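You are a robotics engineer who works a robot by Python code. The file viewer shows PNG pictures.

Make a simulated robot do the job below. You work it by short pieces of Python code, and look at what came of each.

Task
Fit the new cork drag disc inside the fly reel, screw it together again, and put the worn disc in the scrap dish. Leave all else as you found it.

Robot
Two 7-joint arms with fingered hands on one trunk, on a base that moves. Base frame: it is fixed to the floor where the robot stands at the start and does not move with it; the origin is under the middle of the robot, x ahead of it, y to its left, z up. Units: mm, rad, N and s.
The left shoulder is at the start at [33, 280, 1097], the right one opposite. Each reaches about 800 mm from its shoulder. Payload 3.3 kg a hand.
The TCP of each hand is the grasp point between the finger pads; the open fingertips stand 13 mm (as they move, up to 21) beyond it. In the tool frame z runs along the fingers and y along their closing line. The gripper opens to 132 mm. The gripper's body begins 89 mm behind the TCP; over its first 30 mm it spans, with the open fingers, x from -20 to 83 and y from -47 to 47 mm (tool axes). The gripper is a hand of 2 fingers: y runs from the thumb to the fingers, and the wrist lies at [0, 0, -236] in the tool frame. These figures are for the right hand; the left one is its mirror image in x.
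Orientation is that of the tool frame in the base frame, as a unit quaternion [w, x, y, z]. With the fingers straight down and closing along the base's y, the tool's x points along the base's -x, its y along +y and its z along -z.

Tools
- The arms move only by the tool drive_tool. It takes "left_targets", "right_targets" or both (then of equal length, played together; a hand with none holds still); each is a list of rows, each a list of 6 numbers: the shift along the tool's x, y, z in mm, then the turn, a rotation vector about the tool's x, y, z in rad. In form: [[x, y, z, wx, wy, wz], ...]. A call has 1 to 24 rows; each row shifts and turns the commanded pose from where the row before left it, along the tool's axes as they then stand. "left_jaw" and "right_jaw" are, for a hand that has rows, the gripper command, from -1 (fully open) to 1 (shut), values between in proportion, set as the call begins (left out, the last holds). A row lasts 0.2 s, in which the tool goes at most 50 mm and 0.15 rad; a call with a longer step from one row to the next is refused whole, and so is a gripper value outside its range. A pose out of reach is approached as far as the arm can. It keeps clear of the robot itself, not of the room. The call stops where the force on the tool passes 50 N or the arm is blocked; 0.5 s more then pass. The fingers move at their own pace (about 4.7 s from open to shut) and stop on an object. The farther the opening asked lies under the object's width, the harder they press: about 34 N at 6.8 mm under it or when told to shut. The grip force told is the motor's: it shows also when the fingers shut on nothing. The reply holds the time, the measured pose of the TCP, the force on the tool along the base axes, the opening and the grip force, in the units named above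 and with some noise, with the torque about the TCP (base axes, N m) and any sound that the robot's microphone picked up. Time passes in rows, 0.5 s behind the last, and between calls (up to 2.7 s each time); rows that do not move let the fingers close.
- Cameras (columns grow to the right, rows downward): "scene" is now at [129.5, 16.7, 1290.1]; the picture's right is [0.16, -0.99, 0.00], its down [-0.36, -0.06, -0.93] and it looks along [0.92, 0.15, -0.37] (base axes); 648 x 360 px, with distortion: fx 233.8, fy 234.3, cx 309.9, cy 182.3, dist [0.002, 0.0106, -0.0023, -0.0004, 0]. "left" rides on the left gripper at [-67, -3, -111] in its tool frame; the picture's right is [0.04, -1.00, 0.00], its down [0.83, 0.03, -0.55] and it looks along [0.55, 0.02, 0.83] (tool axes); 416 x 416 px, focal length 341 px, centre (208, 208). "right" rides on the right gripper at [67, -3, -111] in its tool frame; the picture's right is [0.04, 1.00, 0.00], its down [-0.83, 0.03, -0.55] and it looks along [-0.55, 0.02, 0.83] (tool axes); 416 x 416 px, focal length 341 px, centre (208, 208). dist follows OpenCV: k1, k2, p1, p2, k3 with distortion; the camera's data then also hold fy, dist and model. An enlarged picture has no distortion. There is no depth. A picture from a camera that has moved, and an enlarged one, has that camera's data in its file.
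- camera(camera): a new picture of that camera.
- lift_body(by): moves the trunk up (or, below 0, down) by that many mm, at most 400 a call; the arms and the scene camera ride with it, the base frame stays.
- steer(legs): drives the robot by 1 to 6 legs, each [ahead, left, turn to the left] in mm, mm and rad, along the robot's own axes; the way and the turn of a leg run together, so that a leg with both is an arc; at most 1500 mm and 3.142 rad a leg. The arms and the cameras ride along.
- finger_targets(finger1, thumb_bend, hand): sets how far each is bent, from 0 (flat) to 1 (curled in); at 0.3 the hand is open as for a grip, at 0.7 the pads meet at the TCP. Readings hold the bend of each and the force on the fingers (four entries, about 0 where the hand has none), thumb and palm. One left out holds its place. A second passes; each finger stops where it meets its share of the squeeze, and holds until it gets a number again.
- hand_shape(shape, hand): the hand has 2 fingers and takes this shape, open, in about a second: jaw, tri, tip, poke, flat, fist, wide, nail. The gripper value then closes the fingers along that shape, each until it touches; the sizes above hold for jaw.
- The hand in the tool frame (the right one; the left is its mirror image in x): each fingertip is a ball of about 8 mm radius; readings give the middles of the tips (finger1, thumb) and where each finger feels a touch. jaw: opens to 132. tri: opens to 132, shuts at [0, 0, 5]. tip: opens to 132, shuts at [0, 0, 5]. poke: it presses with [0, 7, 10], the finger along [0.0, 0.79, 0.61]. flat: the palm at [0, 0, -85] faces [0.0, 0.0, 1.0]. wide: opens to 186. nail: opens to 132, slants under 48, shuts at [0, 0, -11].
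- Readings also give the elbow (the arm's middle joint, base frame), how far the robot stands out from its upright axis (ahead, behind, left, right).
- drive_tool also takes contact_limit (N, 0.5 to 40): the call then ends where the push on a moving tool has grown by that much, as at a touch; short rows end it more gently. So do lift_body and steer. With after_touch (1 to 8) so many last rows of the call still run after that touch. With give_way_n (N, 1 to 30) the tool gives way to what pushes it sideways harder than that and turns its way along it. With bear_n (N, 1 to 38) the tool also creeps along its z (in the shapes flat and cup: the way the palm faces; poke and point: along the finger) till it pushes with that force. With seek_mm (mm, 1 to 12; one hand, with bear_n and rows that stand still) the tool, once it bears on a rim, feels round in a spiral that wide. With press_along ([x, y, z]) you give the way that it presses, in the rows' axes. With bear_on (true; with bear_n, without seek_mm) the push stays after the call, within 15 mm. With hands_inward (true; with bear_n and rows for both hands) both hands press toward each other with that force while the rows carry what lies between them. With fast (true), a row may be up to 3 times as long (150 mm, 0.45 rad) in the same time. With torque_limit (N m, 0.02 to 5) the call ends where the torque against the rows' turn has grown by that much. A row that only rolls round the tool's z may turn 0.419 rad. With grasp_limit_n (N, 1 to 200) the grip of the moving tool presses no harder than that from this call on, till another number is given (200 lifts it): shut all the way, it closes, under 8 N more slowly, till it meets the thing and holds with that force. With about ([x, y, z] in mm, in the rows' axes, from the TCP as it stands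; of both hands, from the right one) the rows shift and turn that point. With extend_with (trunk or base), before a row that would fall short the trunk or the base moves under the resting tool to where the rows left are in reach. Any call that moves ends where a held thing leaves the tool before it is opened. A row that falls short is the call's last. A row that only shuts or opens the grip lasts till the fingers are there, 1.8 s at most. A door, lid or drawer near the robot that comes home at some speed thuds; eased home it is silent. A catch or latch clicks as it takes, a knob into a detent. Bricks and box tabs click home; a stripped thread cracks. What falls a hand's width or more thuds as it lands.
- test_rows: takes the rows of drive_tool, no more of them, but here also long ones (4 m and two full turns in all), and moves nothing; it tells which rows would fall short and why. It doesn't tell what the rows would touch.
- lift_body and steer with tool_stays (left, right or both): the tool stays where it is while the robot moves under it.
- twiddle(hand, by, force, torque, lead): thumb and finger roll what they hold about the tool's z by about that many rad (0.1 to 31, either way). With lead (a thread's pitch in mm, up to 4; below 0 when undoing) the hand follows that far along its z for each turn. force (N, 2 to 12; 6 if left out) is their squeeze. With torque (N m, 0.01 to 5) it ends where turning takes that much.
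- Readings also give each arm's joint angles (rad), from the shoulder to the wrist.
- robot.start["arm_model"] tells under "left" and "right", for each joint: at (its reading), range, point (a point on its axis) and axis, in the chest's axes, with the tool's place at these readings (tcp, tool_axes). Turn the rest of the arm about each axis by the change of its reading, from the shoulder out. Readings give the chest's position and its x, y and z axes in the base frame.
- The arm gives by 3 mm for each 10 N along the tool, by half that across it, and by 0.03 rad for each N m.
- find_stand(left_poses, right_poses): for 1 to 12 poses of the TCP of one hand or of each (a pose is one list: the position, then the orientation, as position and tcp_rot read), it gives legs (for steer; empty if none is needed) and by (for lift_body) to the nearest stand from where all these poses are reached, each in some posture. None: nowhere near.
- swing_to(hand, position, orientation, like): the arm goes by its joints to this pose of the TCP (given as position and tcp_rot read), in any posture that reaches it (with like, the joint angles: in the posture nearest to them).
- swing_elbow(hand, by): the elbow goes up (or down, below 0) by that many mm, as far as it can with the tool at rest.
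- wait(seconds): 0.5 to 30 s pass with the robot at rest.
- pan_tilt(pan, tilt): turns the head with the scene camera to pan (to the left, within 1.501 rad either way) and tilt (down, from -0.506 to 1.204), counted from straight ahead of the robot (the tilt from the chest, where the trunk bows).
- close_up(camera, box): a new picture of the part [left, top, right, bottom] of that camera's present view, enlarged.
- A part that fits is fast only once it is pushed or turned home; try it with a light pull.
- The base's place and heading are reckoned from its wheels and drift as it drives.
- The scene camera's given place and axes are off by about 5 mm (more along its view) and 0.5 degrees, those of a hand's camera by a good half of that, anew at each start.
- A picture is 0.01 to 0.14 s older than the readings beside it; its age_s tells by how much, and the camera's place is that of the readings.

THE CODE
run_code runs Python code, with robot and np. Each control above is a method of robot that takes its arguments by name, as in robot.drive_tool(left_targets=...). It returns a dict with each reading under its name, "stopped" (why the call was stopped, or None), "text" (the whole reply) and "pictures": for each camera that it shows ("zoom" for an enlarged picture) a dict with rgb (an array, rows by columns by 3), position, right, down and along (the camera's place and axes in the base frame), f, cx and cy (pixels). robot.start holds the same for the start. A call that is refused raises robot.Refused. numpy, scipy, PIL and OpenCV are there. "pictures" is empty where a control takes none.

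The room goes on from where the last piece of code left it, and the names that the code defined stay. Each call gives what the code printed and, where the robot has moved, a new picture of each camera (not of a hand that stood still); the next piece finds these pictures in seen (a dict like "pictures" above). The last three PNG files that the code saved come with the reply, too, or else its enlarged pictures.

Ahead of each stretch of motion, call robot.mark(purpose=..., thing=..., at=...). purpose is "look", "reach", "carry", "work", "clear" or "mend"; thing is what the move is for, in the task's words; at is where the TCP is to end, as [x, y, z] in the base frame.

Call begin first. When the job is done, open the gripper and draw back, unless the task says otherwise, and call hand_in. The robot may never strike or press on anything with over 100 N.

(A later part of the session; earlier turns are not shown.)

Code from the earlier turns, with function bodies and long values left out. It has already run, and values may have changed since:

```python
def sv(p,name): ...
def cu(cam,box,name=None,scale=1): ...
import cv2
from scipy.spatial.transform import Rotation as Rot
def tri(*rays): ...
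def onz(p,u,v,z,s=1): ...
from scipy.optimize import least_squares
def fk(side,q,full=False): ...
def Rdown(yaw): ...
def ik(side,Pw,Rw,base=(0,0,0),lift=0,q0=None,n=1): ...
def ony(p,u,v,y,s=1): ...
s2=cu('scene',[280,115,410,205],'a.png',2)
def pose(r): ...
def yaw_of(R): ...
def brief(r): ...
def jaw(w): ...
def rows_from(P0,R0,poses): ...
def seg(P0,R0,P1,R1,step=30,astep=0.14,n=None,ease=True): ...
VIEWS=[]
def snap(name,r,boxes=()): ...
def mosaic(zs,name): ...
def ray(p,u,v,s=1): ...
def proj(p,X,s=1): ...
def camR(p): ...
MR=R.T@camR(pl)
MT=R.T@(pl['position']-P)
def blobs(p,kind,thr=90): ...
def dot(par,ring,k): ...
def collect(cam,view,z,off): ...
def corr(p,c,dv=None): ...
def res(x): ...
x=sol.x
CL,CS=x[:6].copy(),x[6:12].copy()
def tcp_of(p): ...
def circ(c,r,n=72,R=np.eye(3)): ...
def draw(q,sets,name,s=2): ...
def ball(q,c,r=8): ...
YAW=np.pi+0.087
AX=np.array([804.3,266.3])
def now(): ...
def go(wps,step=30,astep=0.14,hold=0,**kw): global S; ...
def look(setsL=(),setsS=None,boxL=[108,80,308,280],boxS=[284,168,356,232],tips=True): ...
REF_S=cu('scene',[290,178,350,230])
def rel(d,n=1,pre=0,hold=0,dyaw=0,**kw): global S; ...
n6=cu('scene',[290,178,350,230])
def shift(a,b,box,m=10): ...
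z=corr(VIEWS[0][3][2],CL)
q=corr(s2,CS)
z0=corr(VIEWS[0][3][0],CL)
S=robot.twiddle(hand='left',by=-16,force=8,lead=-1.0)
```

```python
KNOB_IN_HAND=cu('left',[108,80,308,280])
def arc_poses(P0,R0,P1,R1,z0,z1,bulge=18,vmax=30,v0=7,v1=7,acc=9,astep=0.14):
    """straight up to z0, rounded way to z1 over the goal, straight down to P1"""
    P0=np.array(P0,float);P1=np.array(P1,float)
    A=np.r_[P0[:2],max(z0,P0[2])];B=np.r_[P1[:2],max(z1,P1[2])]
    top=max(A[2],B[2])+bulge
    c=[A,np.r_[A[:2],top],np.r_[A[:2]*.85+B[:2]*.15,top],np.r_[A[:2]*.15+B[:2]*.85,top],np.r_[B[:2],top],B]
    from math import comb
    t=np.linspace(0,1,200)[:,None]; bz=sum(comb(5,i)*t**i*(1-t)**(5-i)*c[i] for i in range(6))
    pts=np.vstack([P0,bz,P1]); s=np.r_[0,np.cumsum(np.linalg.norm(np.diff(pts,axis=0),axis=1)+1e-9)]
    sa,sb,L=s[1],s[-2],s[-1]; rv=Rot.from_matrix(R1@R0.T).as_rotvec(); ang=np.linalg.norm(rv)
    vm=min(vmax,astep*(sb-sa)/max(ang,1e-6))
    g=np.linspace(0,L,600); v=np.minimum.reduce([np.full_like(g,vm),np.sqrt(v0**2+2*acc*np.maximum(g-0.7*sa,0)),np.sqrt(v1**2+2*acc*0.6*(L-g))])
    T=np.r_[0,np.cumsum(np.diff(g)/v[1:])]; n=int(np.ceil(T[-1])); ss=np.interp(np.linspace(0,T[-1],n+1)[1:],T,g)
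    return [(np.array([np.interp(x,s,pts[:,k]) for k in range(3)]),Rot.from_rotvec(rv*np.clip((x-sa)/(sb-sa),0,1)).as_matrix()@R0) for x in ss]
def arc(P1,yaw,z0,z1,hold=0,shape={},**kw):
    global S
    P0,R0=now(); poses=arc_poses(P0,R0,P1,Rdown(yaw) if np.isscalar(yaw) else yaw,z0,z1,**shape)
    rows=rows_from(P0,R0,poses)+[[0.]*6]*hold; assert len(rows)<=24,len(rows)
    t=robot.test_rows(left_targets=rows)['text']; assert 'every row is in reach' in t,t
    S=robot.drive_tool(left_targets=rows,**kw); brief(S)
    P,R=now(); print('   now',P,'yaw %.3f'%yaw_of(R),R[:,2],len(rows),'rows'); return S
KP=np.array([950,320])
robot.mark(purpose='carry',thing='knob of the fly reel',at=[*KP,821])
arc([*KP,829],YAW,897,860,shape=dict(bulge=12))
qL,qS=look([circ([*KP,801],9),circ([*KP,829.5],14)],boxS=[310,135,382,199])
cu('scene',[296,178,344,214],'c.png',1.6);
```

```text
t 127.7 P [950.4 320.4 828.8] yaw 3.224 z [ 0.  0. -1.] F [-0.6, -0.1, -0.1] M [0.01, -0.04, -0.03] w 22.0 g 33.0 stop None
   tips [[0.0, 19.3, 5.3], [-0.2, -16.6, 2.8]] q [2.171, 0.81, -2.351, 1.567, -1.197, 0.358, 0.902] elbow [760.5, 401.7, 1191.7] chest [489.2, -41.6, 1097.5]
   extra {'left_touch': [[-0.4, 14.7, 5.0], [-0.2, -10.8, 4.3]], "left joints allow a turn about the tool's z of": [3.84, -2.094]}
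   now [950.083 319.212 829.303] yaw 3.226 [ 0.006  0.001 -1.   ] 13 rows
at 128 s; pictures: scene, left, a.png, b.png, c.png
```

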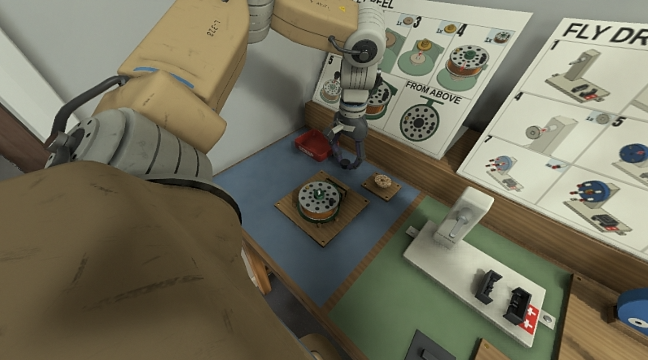

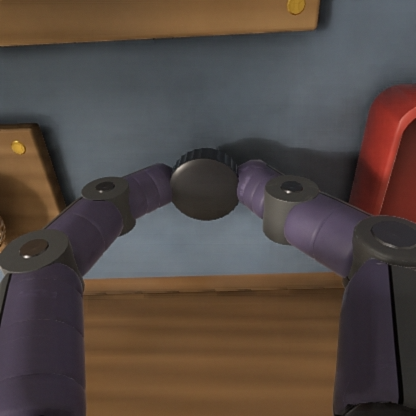

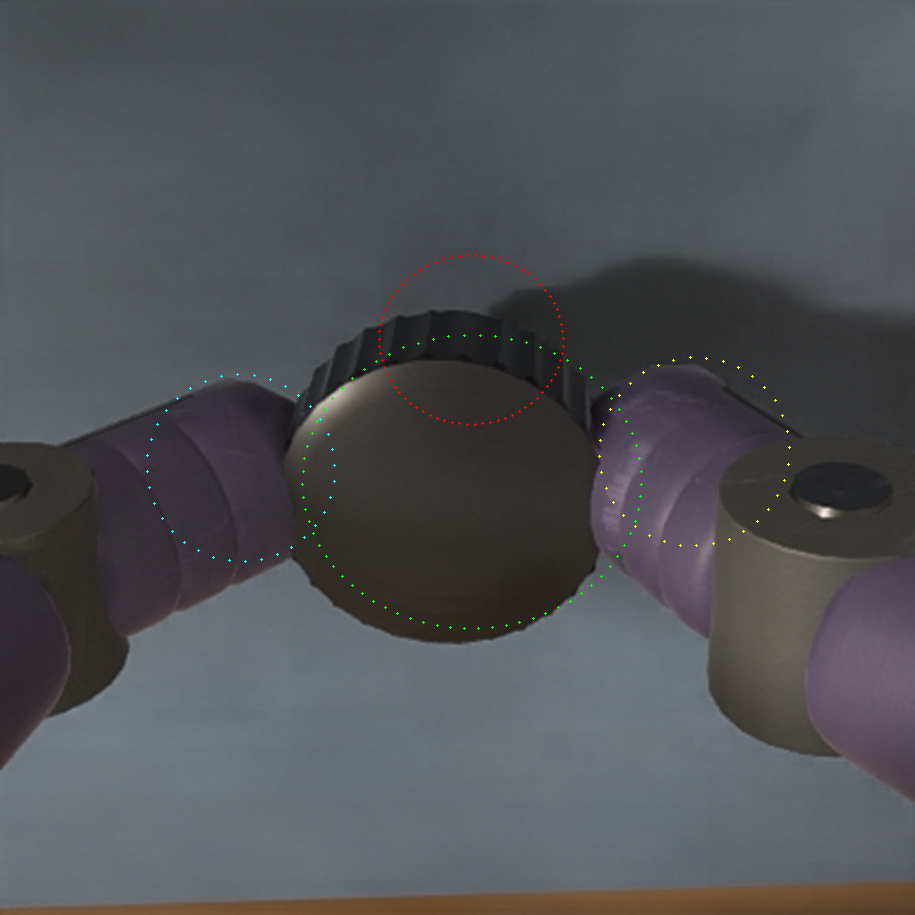

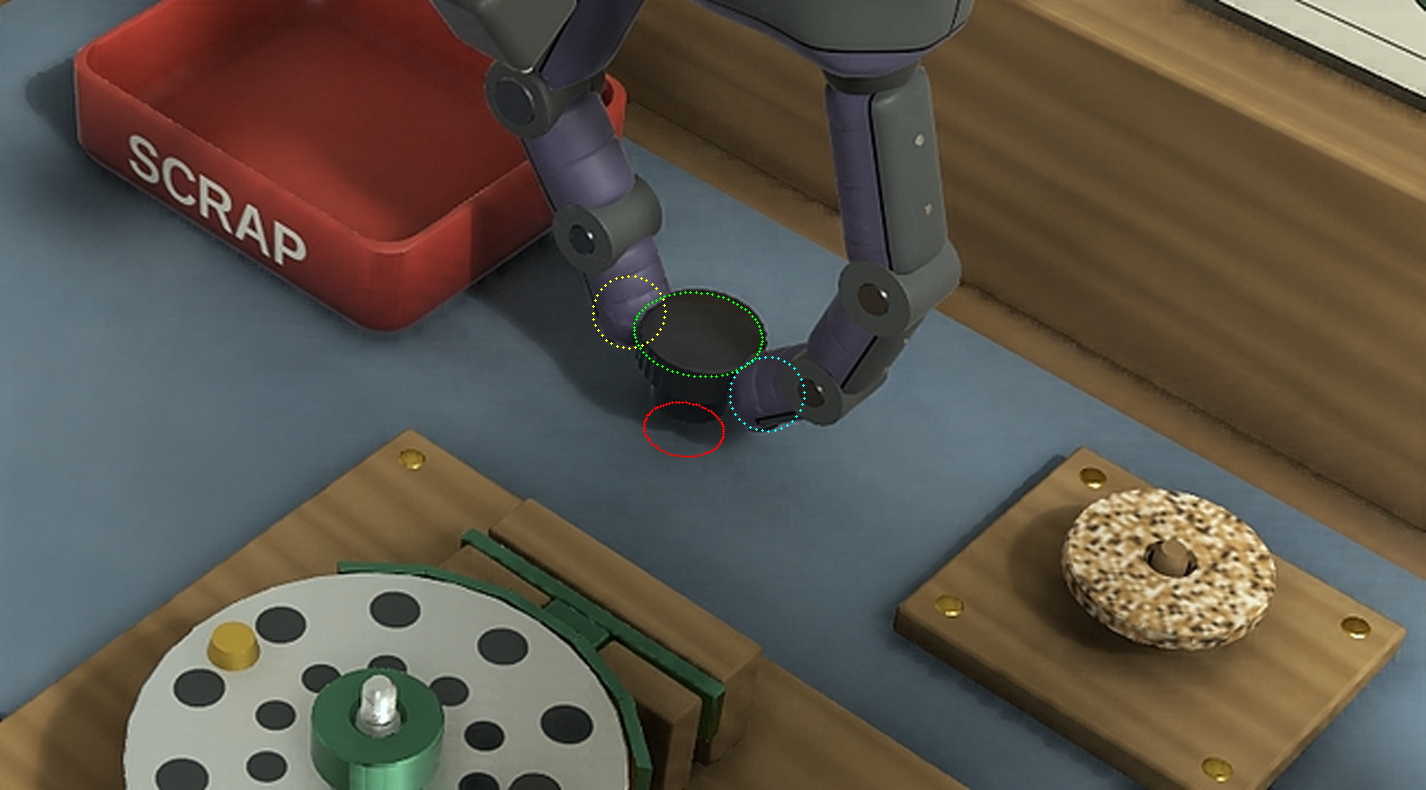

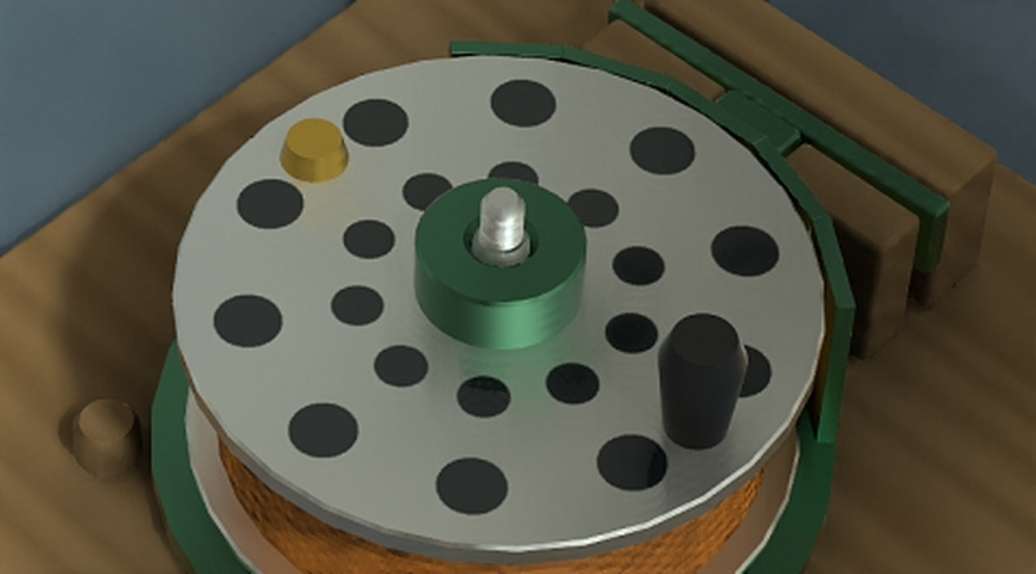

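```python
rel([0,0,-14],n=7,contact_limit=2.5,grasp_limit_n=8)
qL,qS=look([circ([*KP,801],9),circ([*KP,821],14)],boxS=[322,145,370,185],tips=False)
```

```text
t 129.5 P [950.4 320.9 818.7] yaw 3.226 z [ 0.  0. -1.] F [0.4, 0.4, 1.2] M [-0.02, -0.03, 0.01] w 21.8 g 8.1 stop stopped in row 7 (left hand): the force on the tool changed by as much as was asked; the commanded pose now lies on the row's line, as far along as the tool got
   tips [[0.0, 19.3, 5.3], [-0.2, -18.6, 4.9]] q [2.124, 0.826, -2.307, 1.555, -1.211, 0.328, 0.888] elbow [765.9, 403.5, 1181.1] chest [488.6, -42.5, 1099.0]
   extra {'left_touch': [[0.2, 13.9, 5.1], [0.2, -13.4, 5.3]], "left joints allow a turn about the tool's z of": [3.84, -2.094], 'stopped in row 7 (left hand)': "the force on the tool changed by as much as was asked; the commanded pose now lies on the row's line, as far along as the tool got"}
   now [949.65  319.269 820.421] yaw 3.227 [ 0.005 -0.    -1.   ]
at 130 s; pictures: scene, left, a.png, b.png
```

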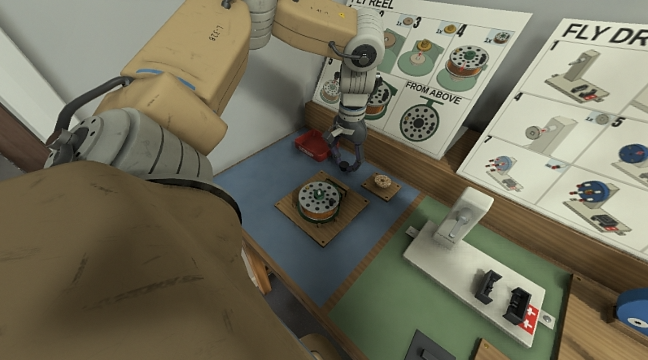

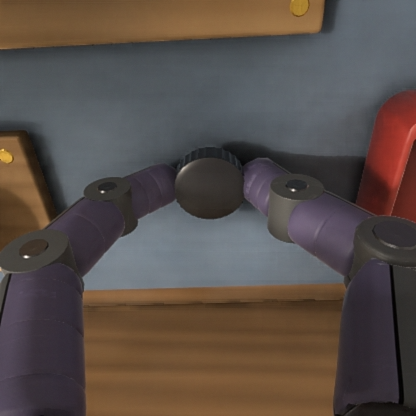

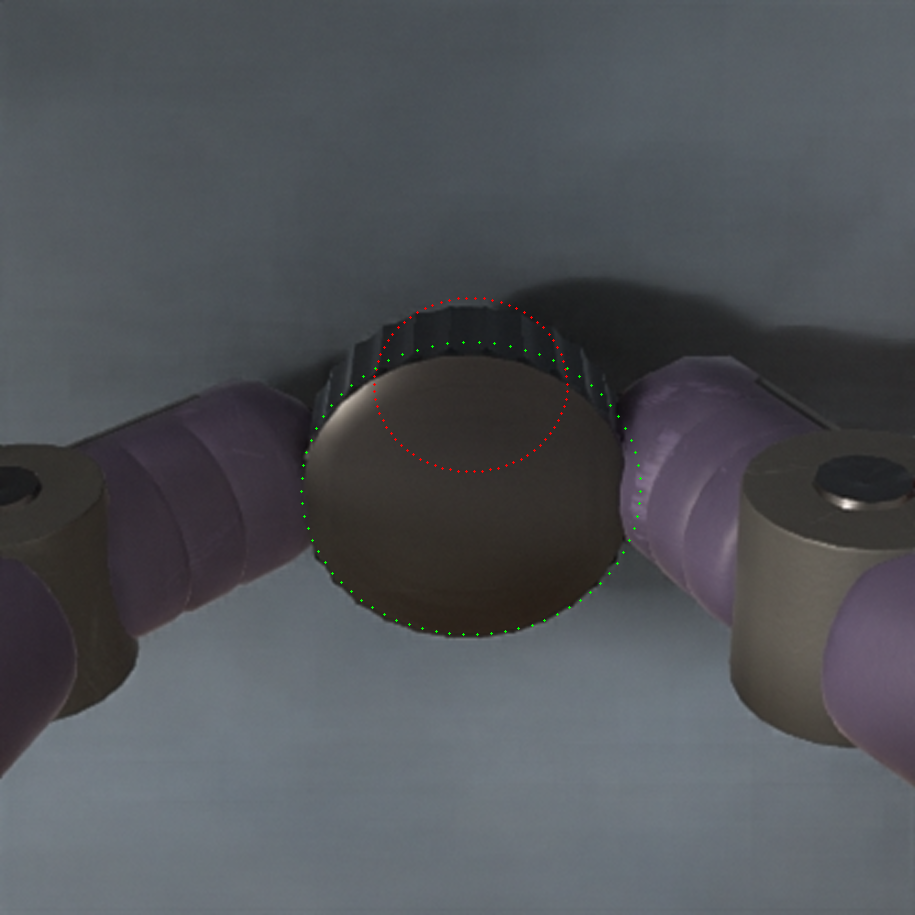

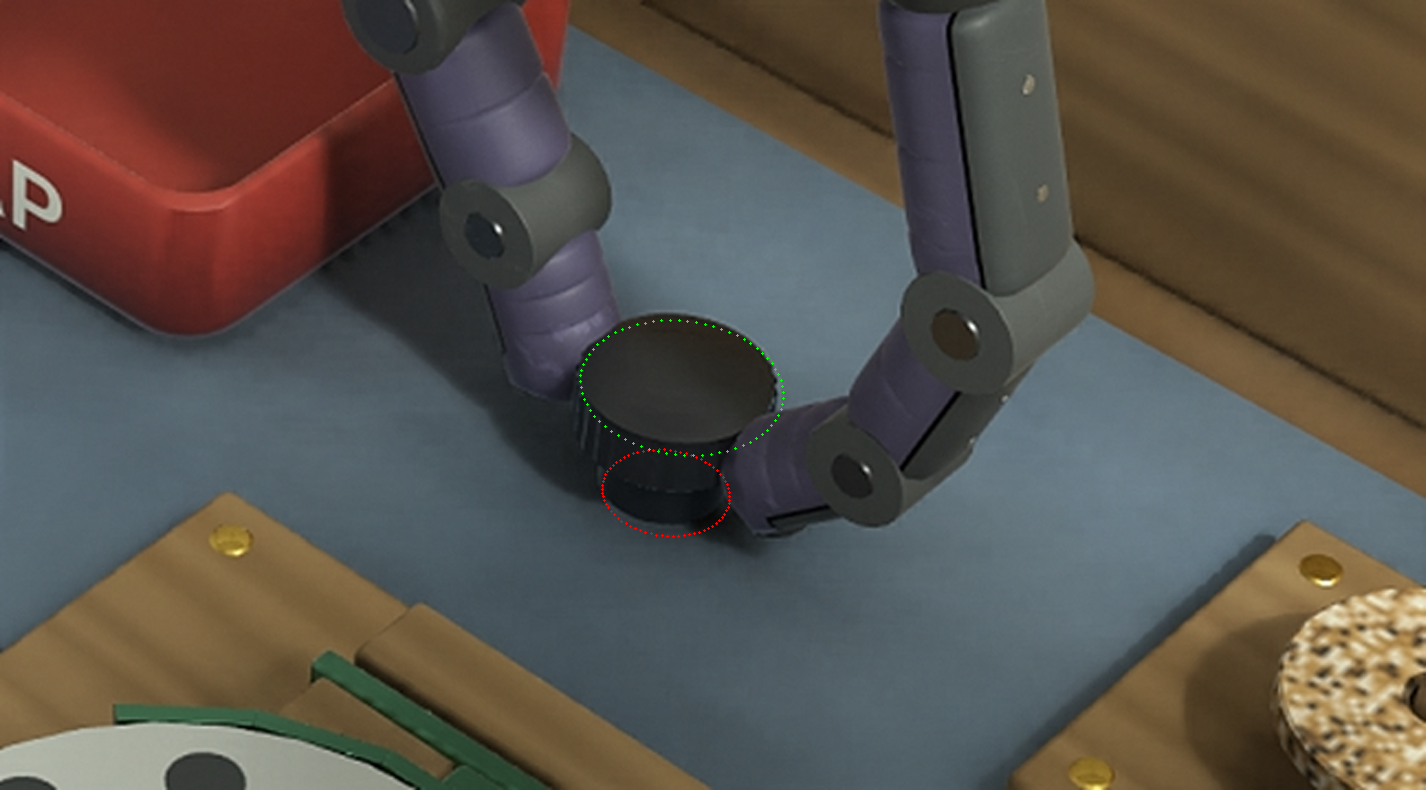

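```python
KNOB_DOWN=now(); KNOB_PIC=cu('left',[108,80,308,280])
robot.mark(purpose='clear',thing='knob of the fly reel',at=[*KP,820])
S=robot.drive_tool(left_targets=[[0.]*6],left_jaw=jaw(40)); brief(S)
YS=2.36
AX=np.array([804.9,265.4])
robot.mark(purpose='reach',thing='spool of the fly reel',at=[*AX,861])
arc([*AX,868],YS,850,890,shape=dict(bulge=22,v0=10))
qL,qS=look([circ([*AX,857],12),circ([*AX,847],46)],boxL=[88,20,328,260])
cu('scene',[322,145,370,185],'c.png',1.5);
```

```text
t 130.5 P [950.4 321.  818.5] yaw 3.226 z [ 0.  0. -1.] F [0.5, 0.1, 0.4] M [0.01, 0.0, 0.0] w 39.2 g 0.0 stop None
   tips [[0.3, 27.5, 5.1], [0.1, -29.1, 4.9]] q [2.124, 0.826, -2.307, 1.555, -1.211, 0.326, 0.888] elbow [765.9, 403.5, 1181.1] chest [488.7, -42.5, 1099.0]
   extra {'left_mean force': [0.27, -0.13, 0.32], 'right_mean force': [0.13, 0.44, 0.06], "left joints allow a turn about the tool's z of": [3.84, -2.094]}
t 133.5 P [807.4 268.1 868.1] yaw 2.362 z [-0.005 -0.002 -1.   ] F [0.4, 0.7, -0.3] M [0.02, 0.01, -0.01] w 39.5 g 0.2 stop None
   tips [[0.3, 27.5, 5.1], [0.1, -29.1, 4.9]] q [2.473, 0.984, -2.288, 2.363, -1.279, 0.319, 0.62] elbow [705.6, 443.7, 1218.3] chest [488.9, -42.3, 1098.2]
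   extra {"left joints allow a turn about the tool's z of": [3.491, -2.269]}
   now [804.99  266.844 868.624] yaw 2.363 [-0.005 -0.004 -1.   ] 13 rows
at 134 s; pictures: scene, left, a.png, b.png, c.png
```

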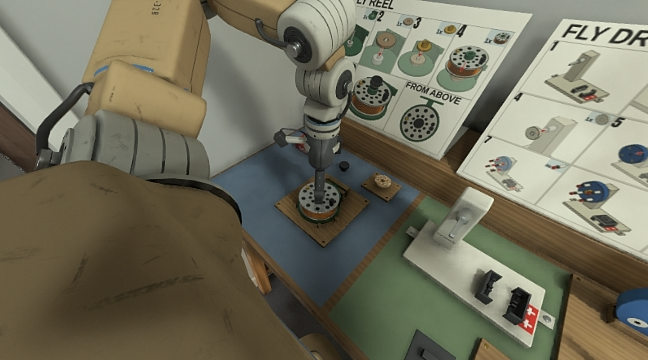

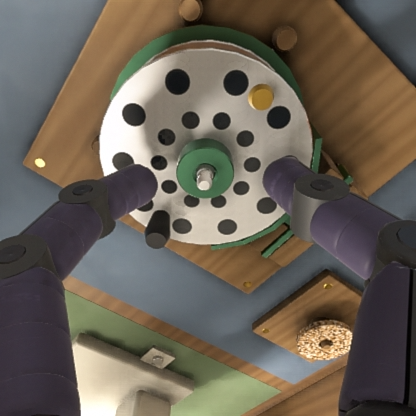

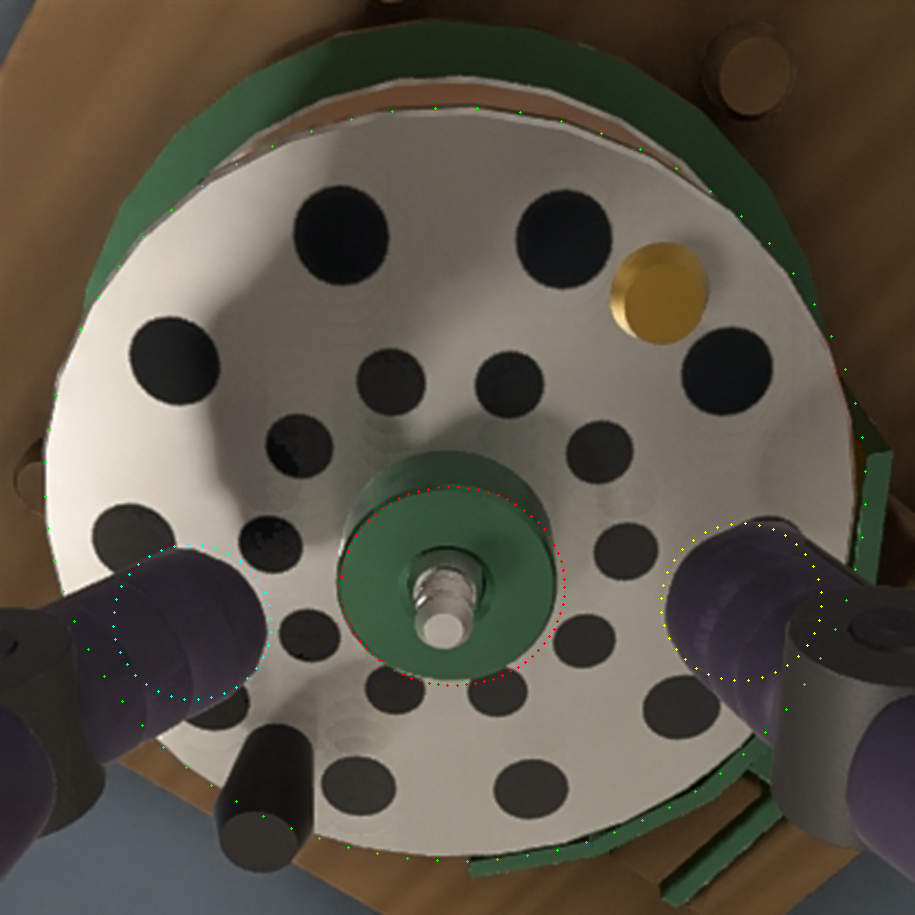

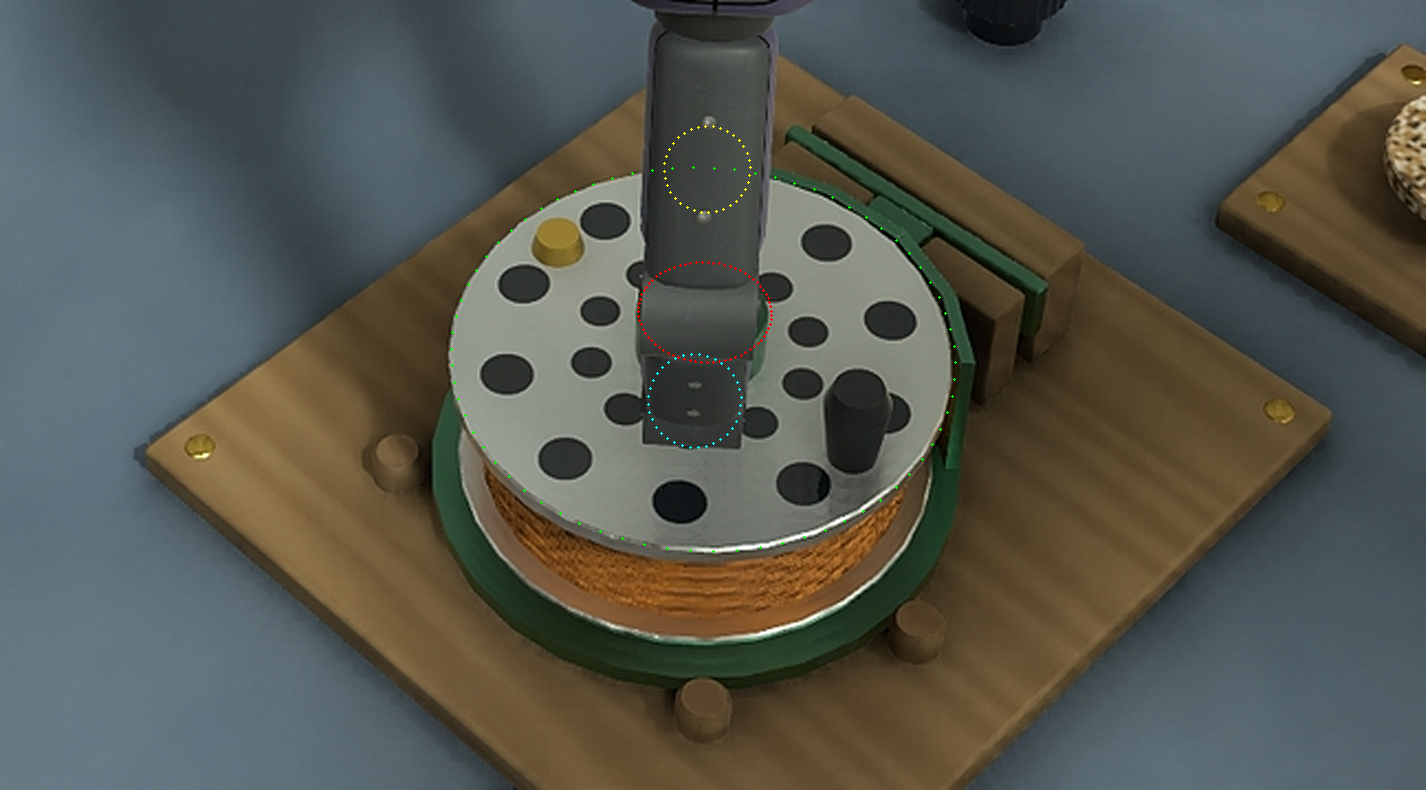

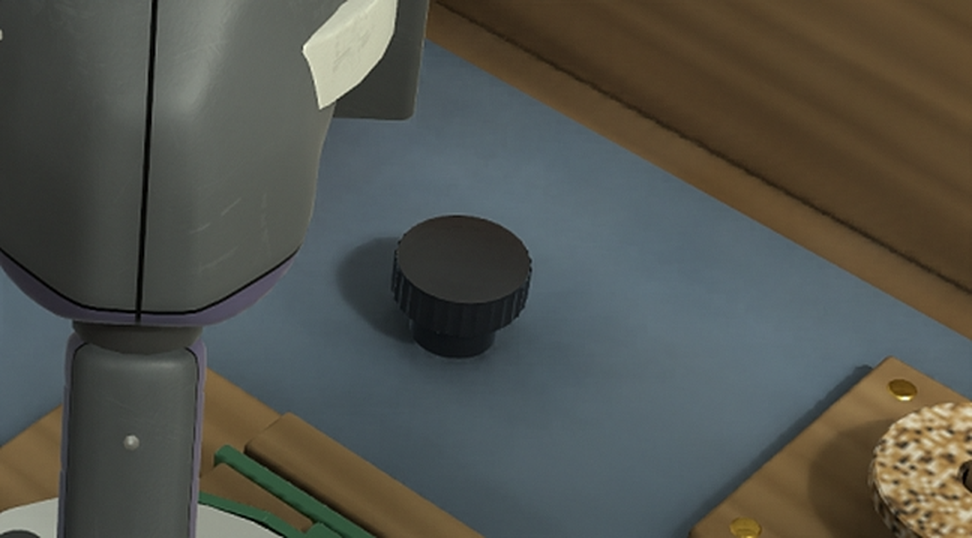

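```python
def toolcam(z):
    q=dict(z); q['position']=MT.copy(); q['right'],q['down'],q['along']=MR.T
    return corr(q,CL)
RO,RI=x[15],x[16]
def spool_pose(z,guess):
    q=toolcam(z); B=np.vstack([blobs(z,'dark',t) for t in (60,75)])
    X=np.array([onz(q,u,v,guess[2]) for u,v,_ in B]); d=X[:,:2]-guess[:2]
    rr=np.hypot(*d.T); ok=(np.abs(rr-RO)<4)|(np.abs(rr-RI)<4); B,d,rr=B[ok],d[ok],rr[ok]
    a=np.arctan2(d[:,1],d[:,0]); ph=np.angle(np.exp(10j*a).mean())/10
    k=np.round((a-ph)/(np.pi/5)); r=np.where(rr>28,RO,RI)
    M=np.c_[r*np.cos(k*np.pi/5),r*np.sin(k*np.pi/5),0*r]
    f=lambda y:(proj(q,y[:3]+M@(Rot.from_rotvec([y[3],y[4],0])*Rot.from_euler('z',y[5])).as_matrix().T)-B[:,:2]).ravel()
    s=least_squares(f,np.r_[guess,0,0,ph],loss='soft_l1',f_scale=0.4)
    print('spool in tool',s.x,'n',len(B),'rms %.2f'%s.fun.std()); return s.x
y=spool_pose(cu('left',[88,20,328,260]),np.array([0,1.5,21.]))
y=spool_pose(VIEWS[3][3][0],np.array([0,1,31.]))
y=spool_pose(VIEWS[3][3][1],np.array([0,1,31.]))
y=spool_pose(KNOB_IN_HAND,np.array([0,0,38.]))
```

```text
spool in tool [ 0.976  1.651 22.051  0.005  0.    -0.253] n 29 rms 0.24
spool in tool [ 0.658  0.709 31.208 -0.004  0.001 -0.006] n 14 rms 0.09
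spool in tool [ 0.613  0.675 31.053  0.002  0.    -0.006] n 16 rms 0.07
spool in tool [ 1.007 -0.112 37.997 -0.021  0.013 -0.071] n 14 rms 0.12
at 134 s; pictures: 112_zoom.png
```

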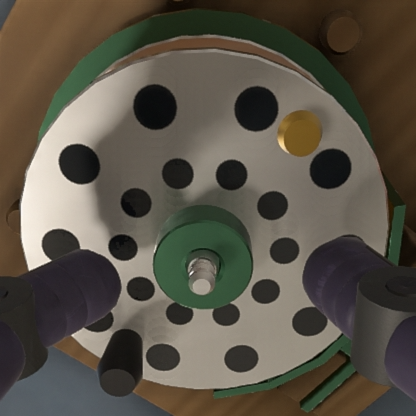

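```python
def tool(rows,**kw):
    global S
    S=robot.drive_tool(left_targets=[list(map(float,list(r)+[0]*(6-len(r)))) for r in rows],**kw); brief(S)
    P,R=now(); print('   now',P,'yaw %.3f'%yaw_of(R),R[:,2]); return S
tool([[0.4,1.0,3],[0.3,0.7,3],[0,0,2.2]],left_jaw=jaw(32),contact_limit=3)
y=spool_pose(cu('left',[88,30,328,270]),np.array([0,0,14.]))
```

```text
t 134.6 P [805.7 265.5 859. ] yaw 2.362 z [-0.005 -0.002 -1.   ] F [-0.2, 0.4, 0.0] M [-0.02, -0.01, -0.01] w 30.6 g 0.1 stop None
   tips [[0.1, 22.7, 4.9], [0.1, -23.8, 4.9]] q [2.443, 0.983, -2.292, 2.37, -1.264, 0.284, 0.63] elbow [708.5, 439.9, 1216.1] chest [488.9, -42.2, 1098.2]
   extra {"left joints allow a turn about the tool's z of": [3.491, -2.269]}
   now [805.104 264.815 859.678] yaw 2.364 [-0.004 -0.003 -1.   ]
spool in tool [ 0.192  0.051 13.264  0.002 -0.002 -0.253] n 17 rms 0.27
at 135 s; pictures: scene, left, 115_zoom.png
```

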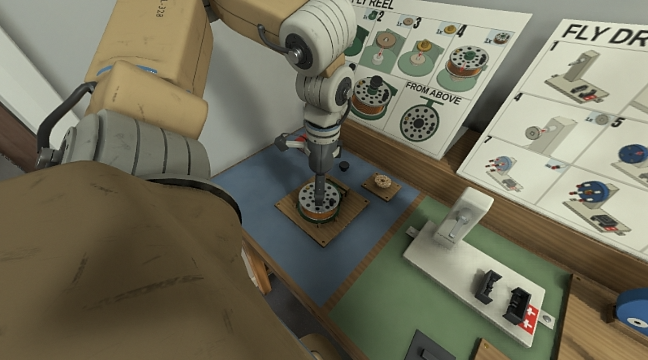

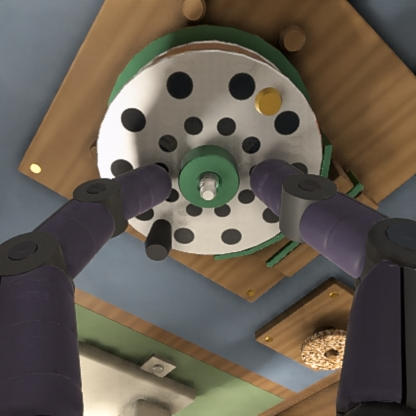

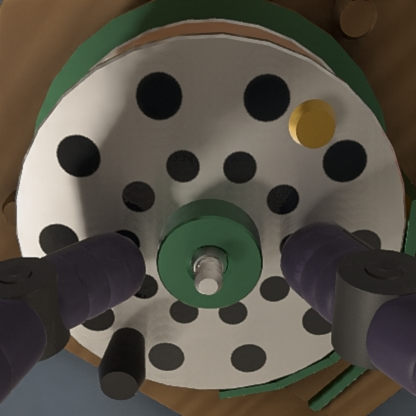

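```python
tool([[0,0,0]]*2,left_jaw=1,grasp_limit_n=12)
y=spool_pose(cu('left',[88,30,328,270]),np.array([0,0,14.]))
SPOOL_SEAT=now()
robot.mark(purpose='carry',thing='spool of the fly reel',at=[785,120,842])
tool([[0,0,-4]]*3,contact_limit=6)
y=spool_pose(cu('left',[88,30,328,270]),np.array([0,0,14.]))
qL,qS=look([circ([*AX,813],51)],boxL=[88,20,328,260],tips=False)
```

```text
t 135.8 P [805.7 265.4 858.8] yaw 2.364 z [-0.005 -0.002 -1.   ] F [0.0, -0.1, 0.1] M [0.02, 0.02, 0.02] w 19.8 g 12.2 stop None
   tips [[-0.7, 17.0, 4.9], [0.8, -17.7, 3.7]] q [2.442, 0.983, -2.292, 2.37, -1.264, 0.284, 0.632] elbow [708.5, 439.9, 1216.1] chest [489.0, -42.2, 1098.1]
   extra {'left_mean force': [0.26, 0.07, 0.16], 'left_touch': [[-0.2, 12.2, 5.0], [0.2, -11.9, 5.3]], 'right_mean force': [-0.17, -0.13, 0.2], "left joints allow a turn about the tool's z of": [3.491, -2.269]}
   now [805.021 264.824 859.381] yaw 2.364 [-0.004 -0.003 -1.   ]
spool in tool [ 0.242 -0.053 13.171 -0.005  0.001 -0.281] n 14 rms 0.20
t 136.8 P [804.9 264.6 872.2] yaw 2.364 z [-0.003 -0.003 -1.   ] F [1.1, 0.8, -1.8] M [0.02, -0.05, 0.03] w 18.7 g 12.0 stop None
   tips [[-0.7, 17.0, 4.9], [-0.1, -16.7, 5.1]] q [2.475, 0.977, -2.272, 2.372, -1.283, 0.33, 0.639] elbow [705.4, 440.3, 1219.9] chest [489.1, -42.0, 1098.2]
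   extra {'left_touch': [[0.0, 11.8, 5.7], [0.2, -11.7, 5.9]], "left joints allow a turn about the tool's z of": [3.491, -2.269]}
   now [803.766 265.395 871.812] yaw 2.364 [-0.003 -0.004 -1.   ]
spool in tool [-0.151 -0.254 13.971  0.009 -0.033 -0.283] n 14 rms 0.23
at 137 s; pictures: scene, left, a.png, b.png
```

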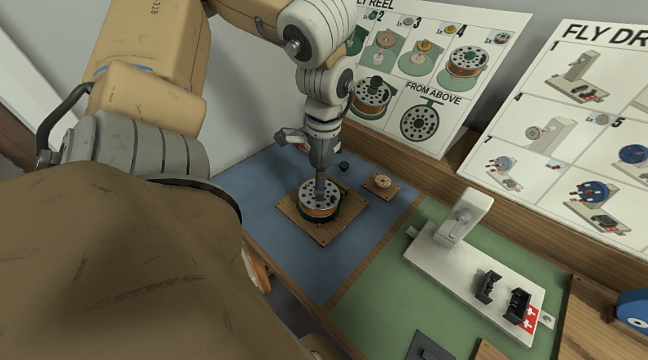

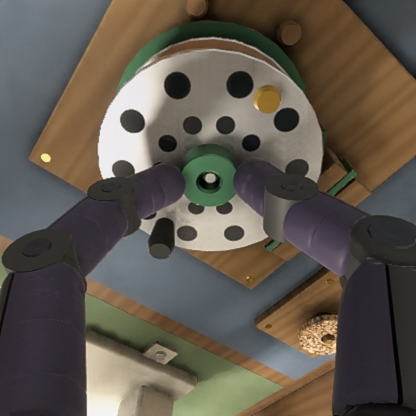

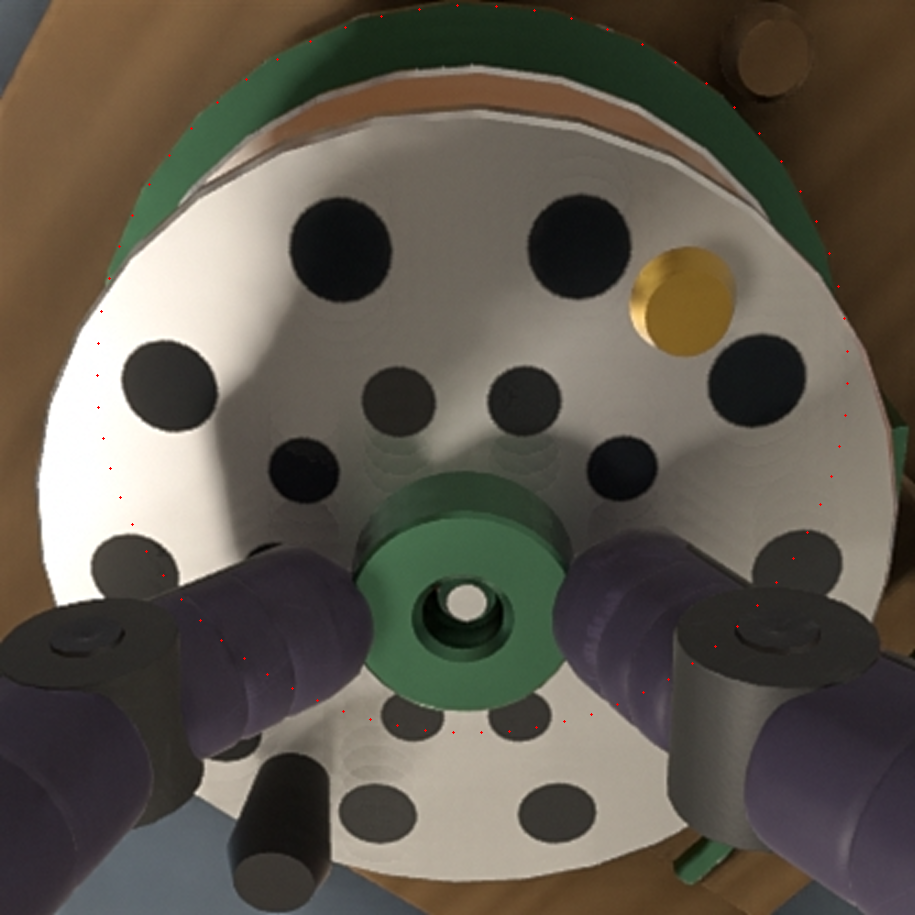

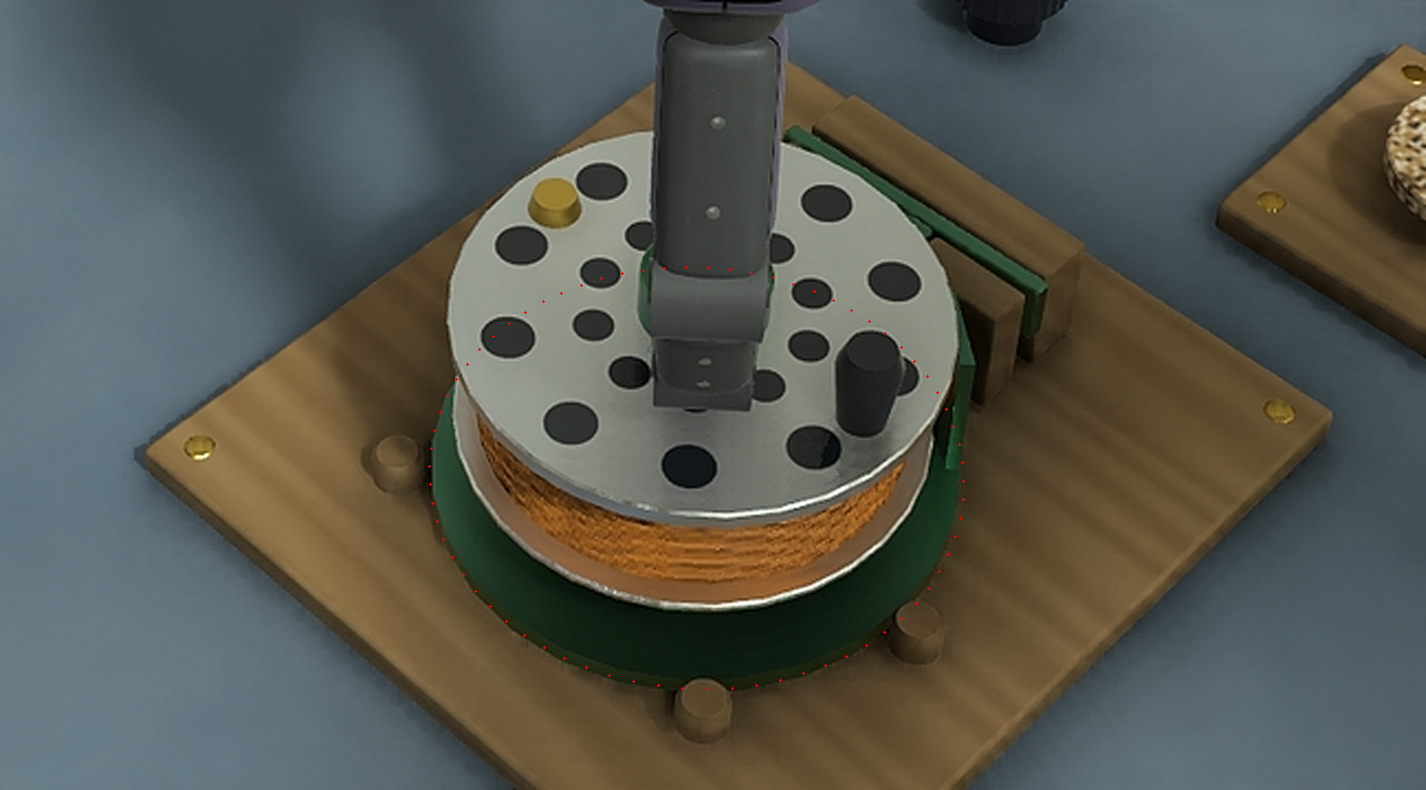

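```python
P,R=now()
rel([804.8-P[0],264.9-P[1],918-P[2]],n=9,contact_limit=6)
y=spool_pose(cu('left',[88,30,328,270]),np.array([0,0,14.]))
qL,qS=look([circ([*AX,813],51),circ([*AX,866],3,12)],boxL=[88,0,328,240],tips=False)
```

```text
t 139.1 P [805.6 263.9 917.9] yaw 2.364 z [-0.005 -0.002 -1.   ] F [0.1, -0.2, -1.8] M [0.0, -0.03, 0.06] w 18.7 g 11.9 stop None
   tips [[-0.7, 17.0, 4.9], [-0.1, -16.7, 5.1]] q [2.592, 0.967, -2.208, 2.337, -1.367, 0.496, 0.609] elbow [692.3, 440.3, 1239.3] chest [488.9, -42.3, 1098.2]
   extra {'left_touch': [[0.2, 11.8, 4.8], [-0.4, -10.8, 6.0]], "left joints allow a turn about the tool's z of": [3.491, -2.269]}
   now [805.283 263.721 918.052] yaw 2.364 [-0.003 -0.004 -1.   ]
spool in tool [ 0.202  0.276 13.826 -0.031 -0.005 -0.286] n 14 rms 0.23
at 139 s; pictures: scene, left, a.png, b.png
```

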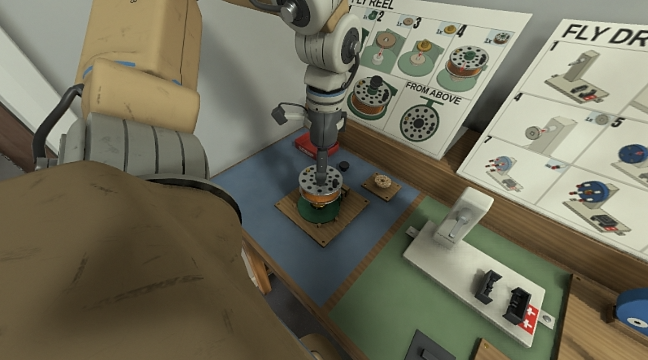

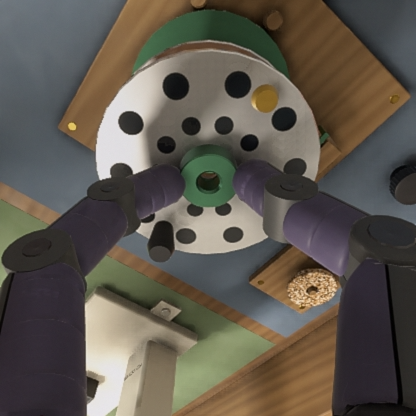

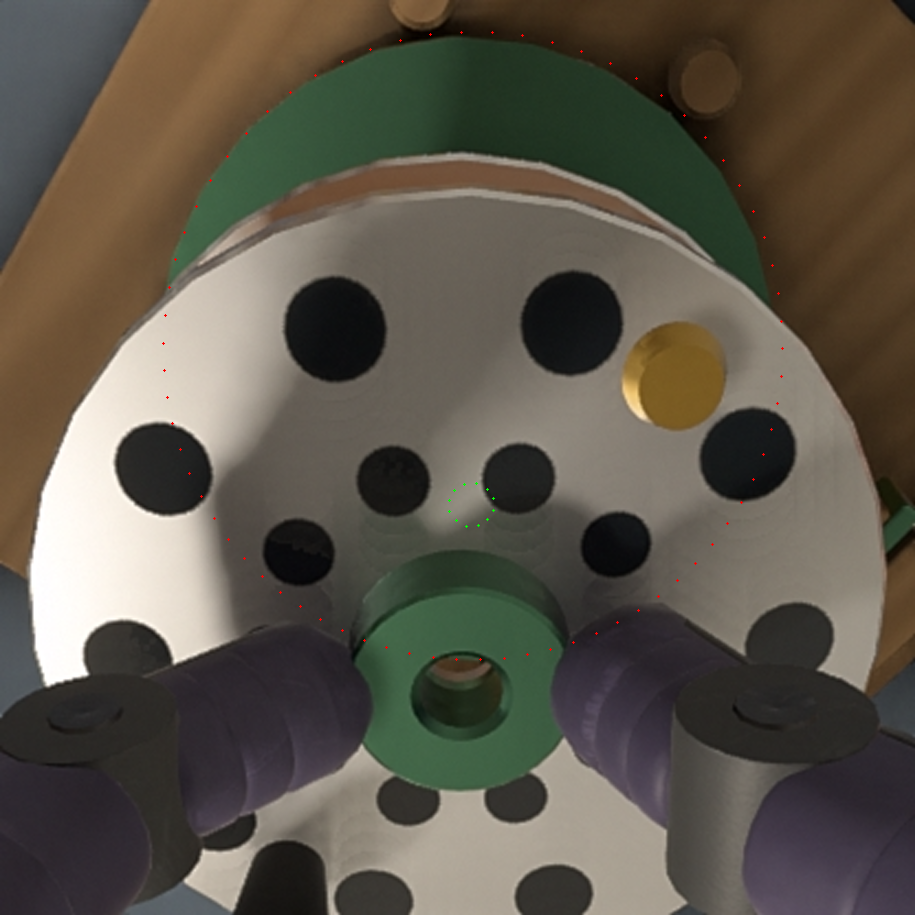

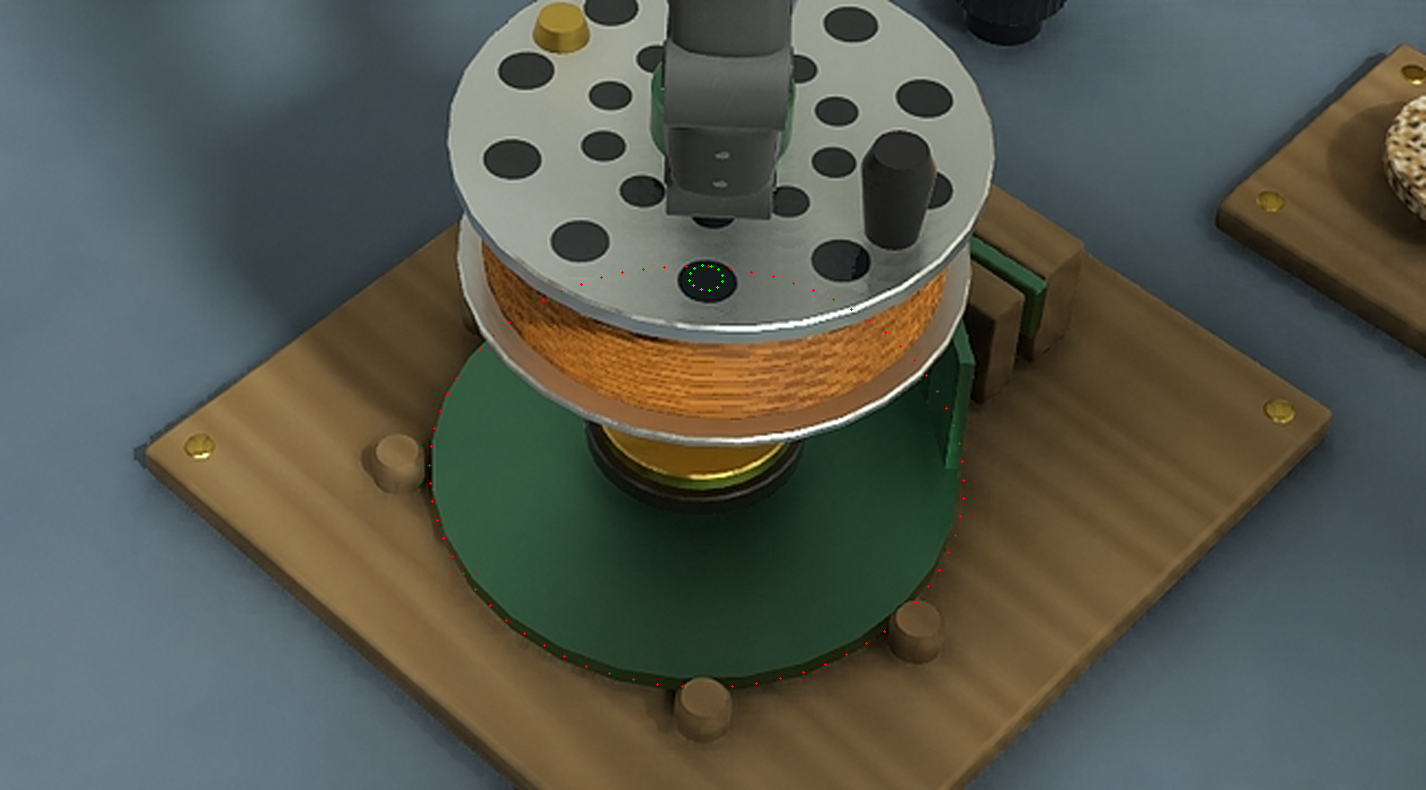

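```python
SP=np.array([785,122])
q=corr(cu('scene',[270,160,490,320]),CS)
draw(q,[circ([*SP,801],46),circ([880,152,801],19)],'a.png',2)
```

```text
at 139 s; pictures: a.png
```

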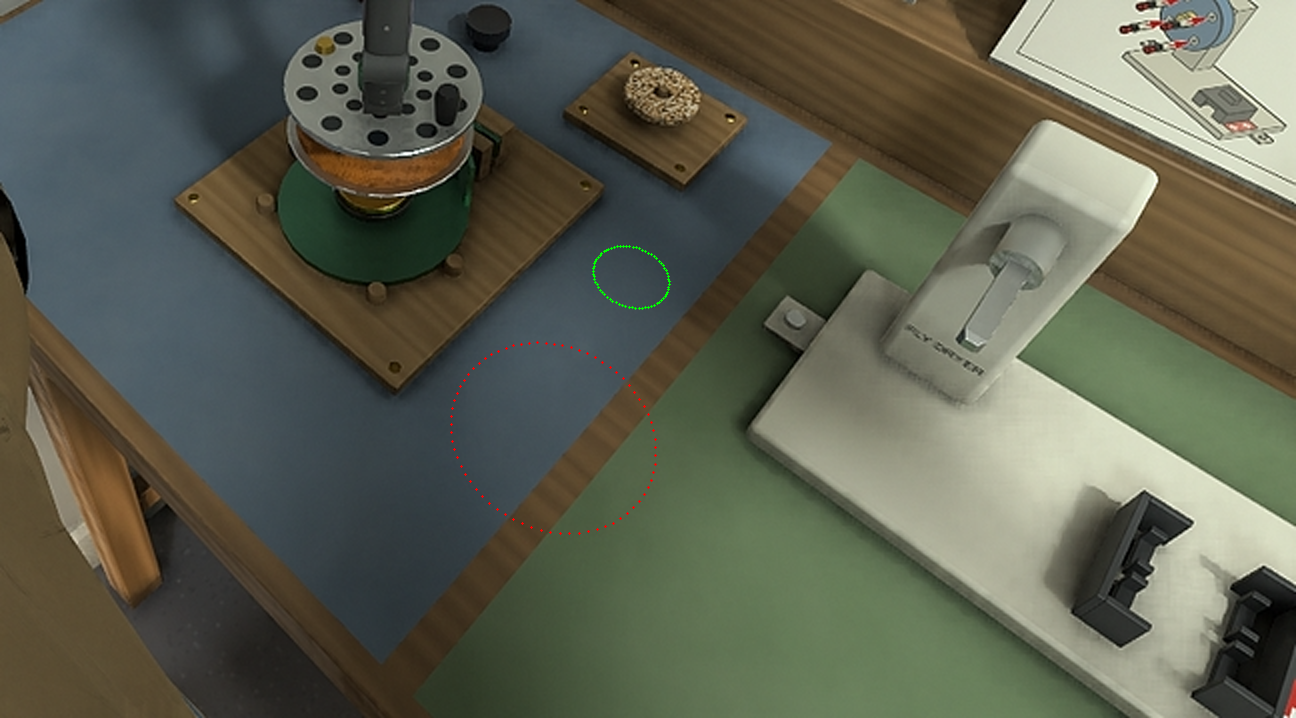

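```python
robot.mark(purpose='carry',thing='spool of the fly reel',at=[*SP,843])
arc([*SP,850],YS,918,880,shape=dict(bulge=6,vmax=24,v0=7,v1=6,acc=6))
y=spool_pose(cu('left',[88,30,328,270]),np.array([0,0,14.]))
tool([[0,0,2]]*7,contact_limit=3.5)
y=spool_pose(cu('left',[88,30,328,270]),np.array([0,0,14.]))
qL,qS=look([circ([*SP,801],46)],boxL=[88,0,328,240],boxS=[325,215,435,305],tips=False)
```

```text
t 141.9 P [785.1 123.3 848.7] yaw 2.356 z [-0.001  0.003 -1.   ] F [0.3, 0.3, -0.8] M [0.02, 0.0, 0.02] w 18.6 g 11.6 stop None
   tips [[-0.7, 17.0, 4.9], [-0.1, -16.7, 5.1]] q [2.253, 0.463, -2.066, 2.37, -1.051, 0.251, 1.183] elbow [781.9, 307.1, 1243.7] chest [488.9, -43.2, 1098.4]
   extra {'left_touch': [[-0.3, 12.6, 6.0], [0.4, -11.1, 6.2]], "left joints allow a turn about the tool's z of": [4.189, -1.745]}
   now [783.025 122.237 848.641] yaw 2.355 [-0.001 -0.    -1.   ] 12 rows
spool in tool [ 0.255  0.379 13.823 -0.044  0.001 -0.287] n 13 rms 0.24
t 143.4 P [785.2 123.1 843.4] yaw 2.356 z [-0.002  0.001 -1.   ] F [1.0, 0.5, -0.5] M [0.0, -0.01, 0.02] w 18.7 g 11.7 stop stopped in row 5 (left hand): the force on the tool changed by as much as was asked; the commanded pose now lies on the row's line, as far along as the tool got
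   tips [[-0.7, 17.0, 4.9], [-0.1, -16.7, 5.1]] q [2.238, 0.457, -2.07, 2.368, -1.051, 0.234, 1.185] elbow [786.3, 302.7, 1242.5] chest [488.8, -43.3, 1098.4]
   extra {'left_touch': [[-0.2, 11.8, 5.1], [0.0, -10.5, 5.3]], "left joints allow a turn about the tool's z of": [4.189, -1.745], 'stopped in row 5 (left hand)': "the force on the tool changed by as much as was asked; the commanded pose now lies on the row's line, as far along as the tool got"}
   now [784.638 122.217 844.735] yaw 2.355 [ 0.    -0.001 -1.   ]
spool in tool [ 0.276  0.12  13.61  -0.001  0.    -0.288] n 13 rms 0.29
at 143 s; pictures: scene, left, a.png, b.png
```

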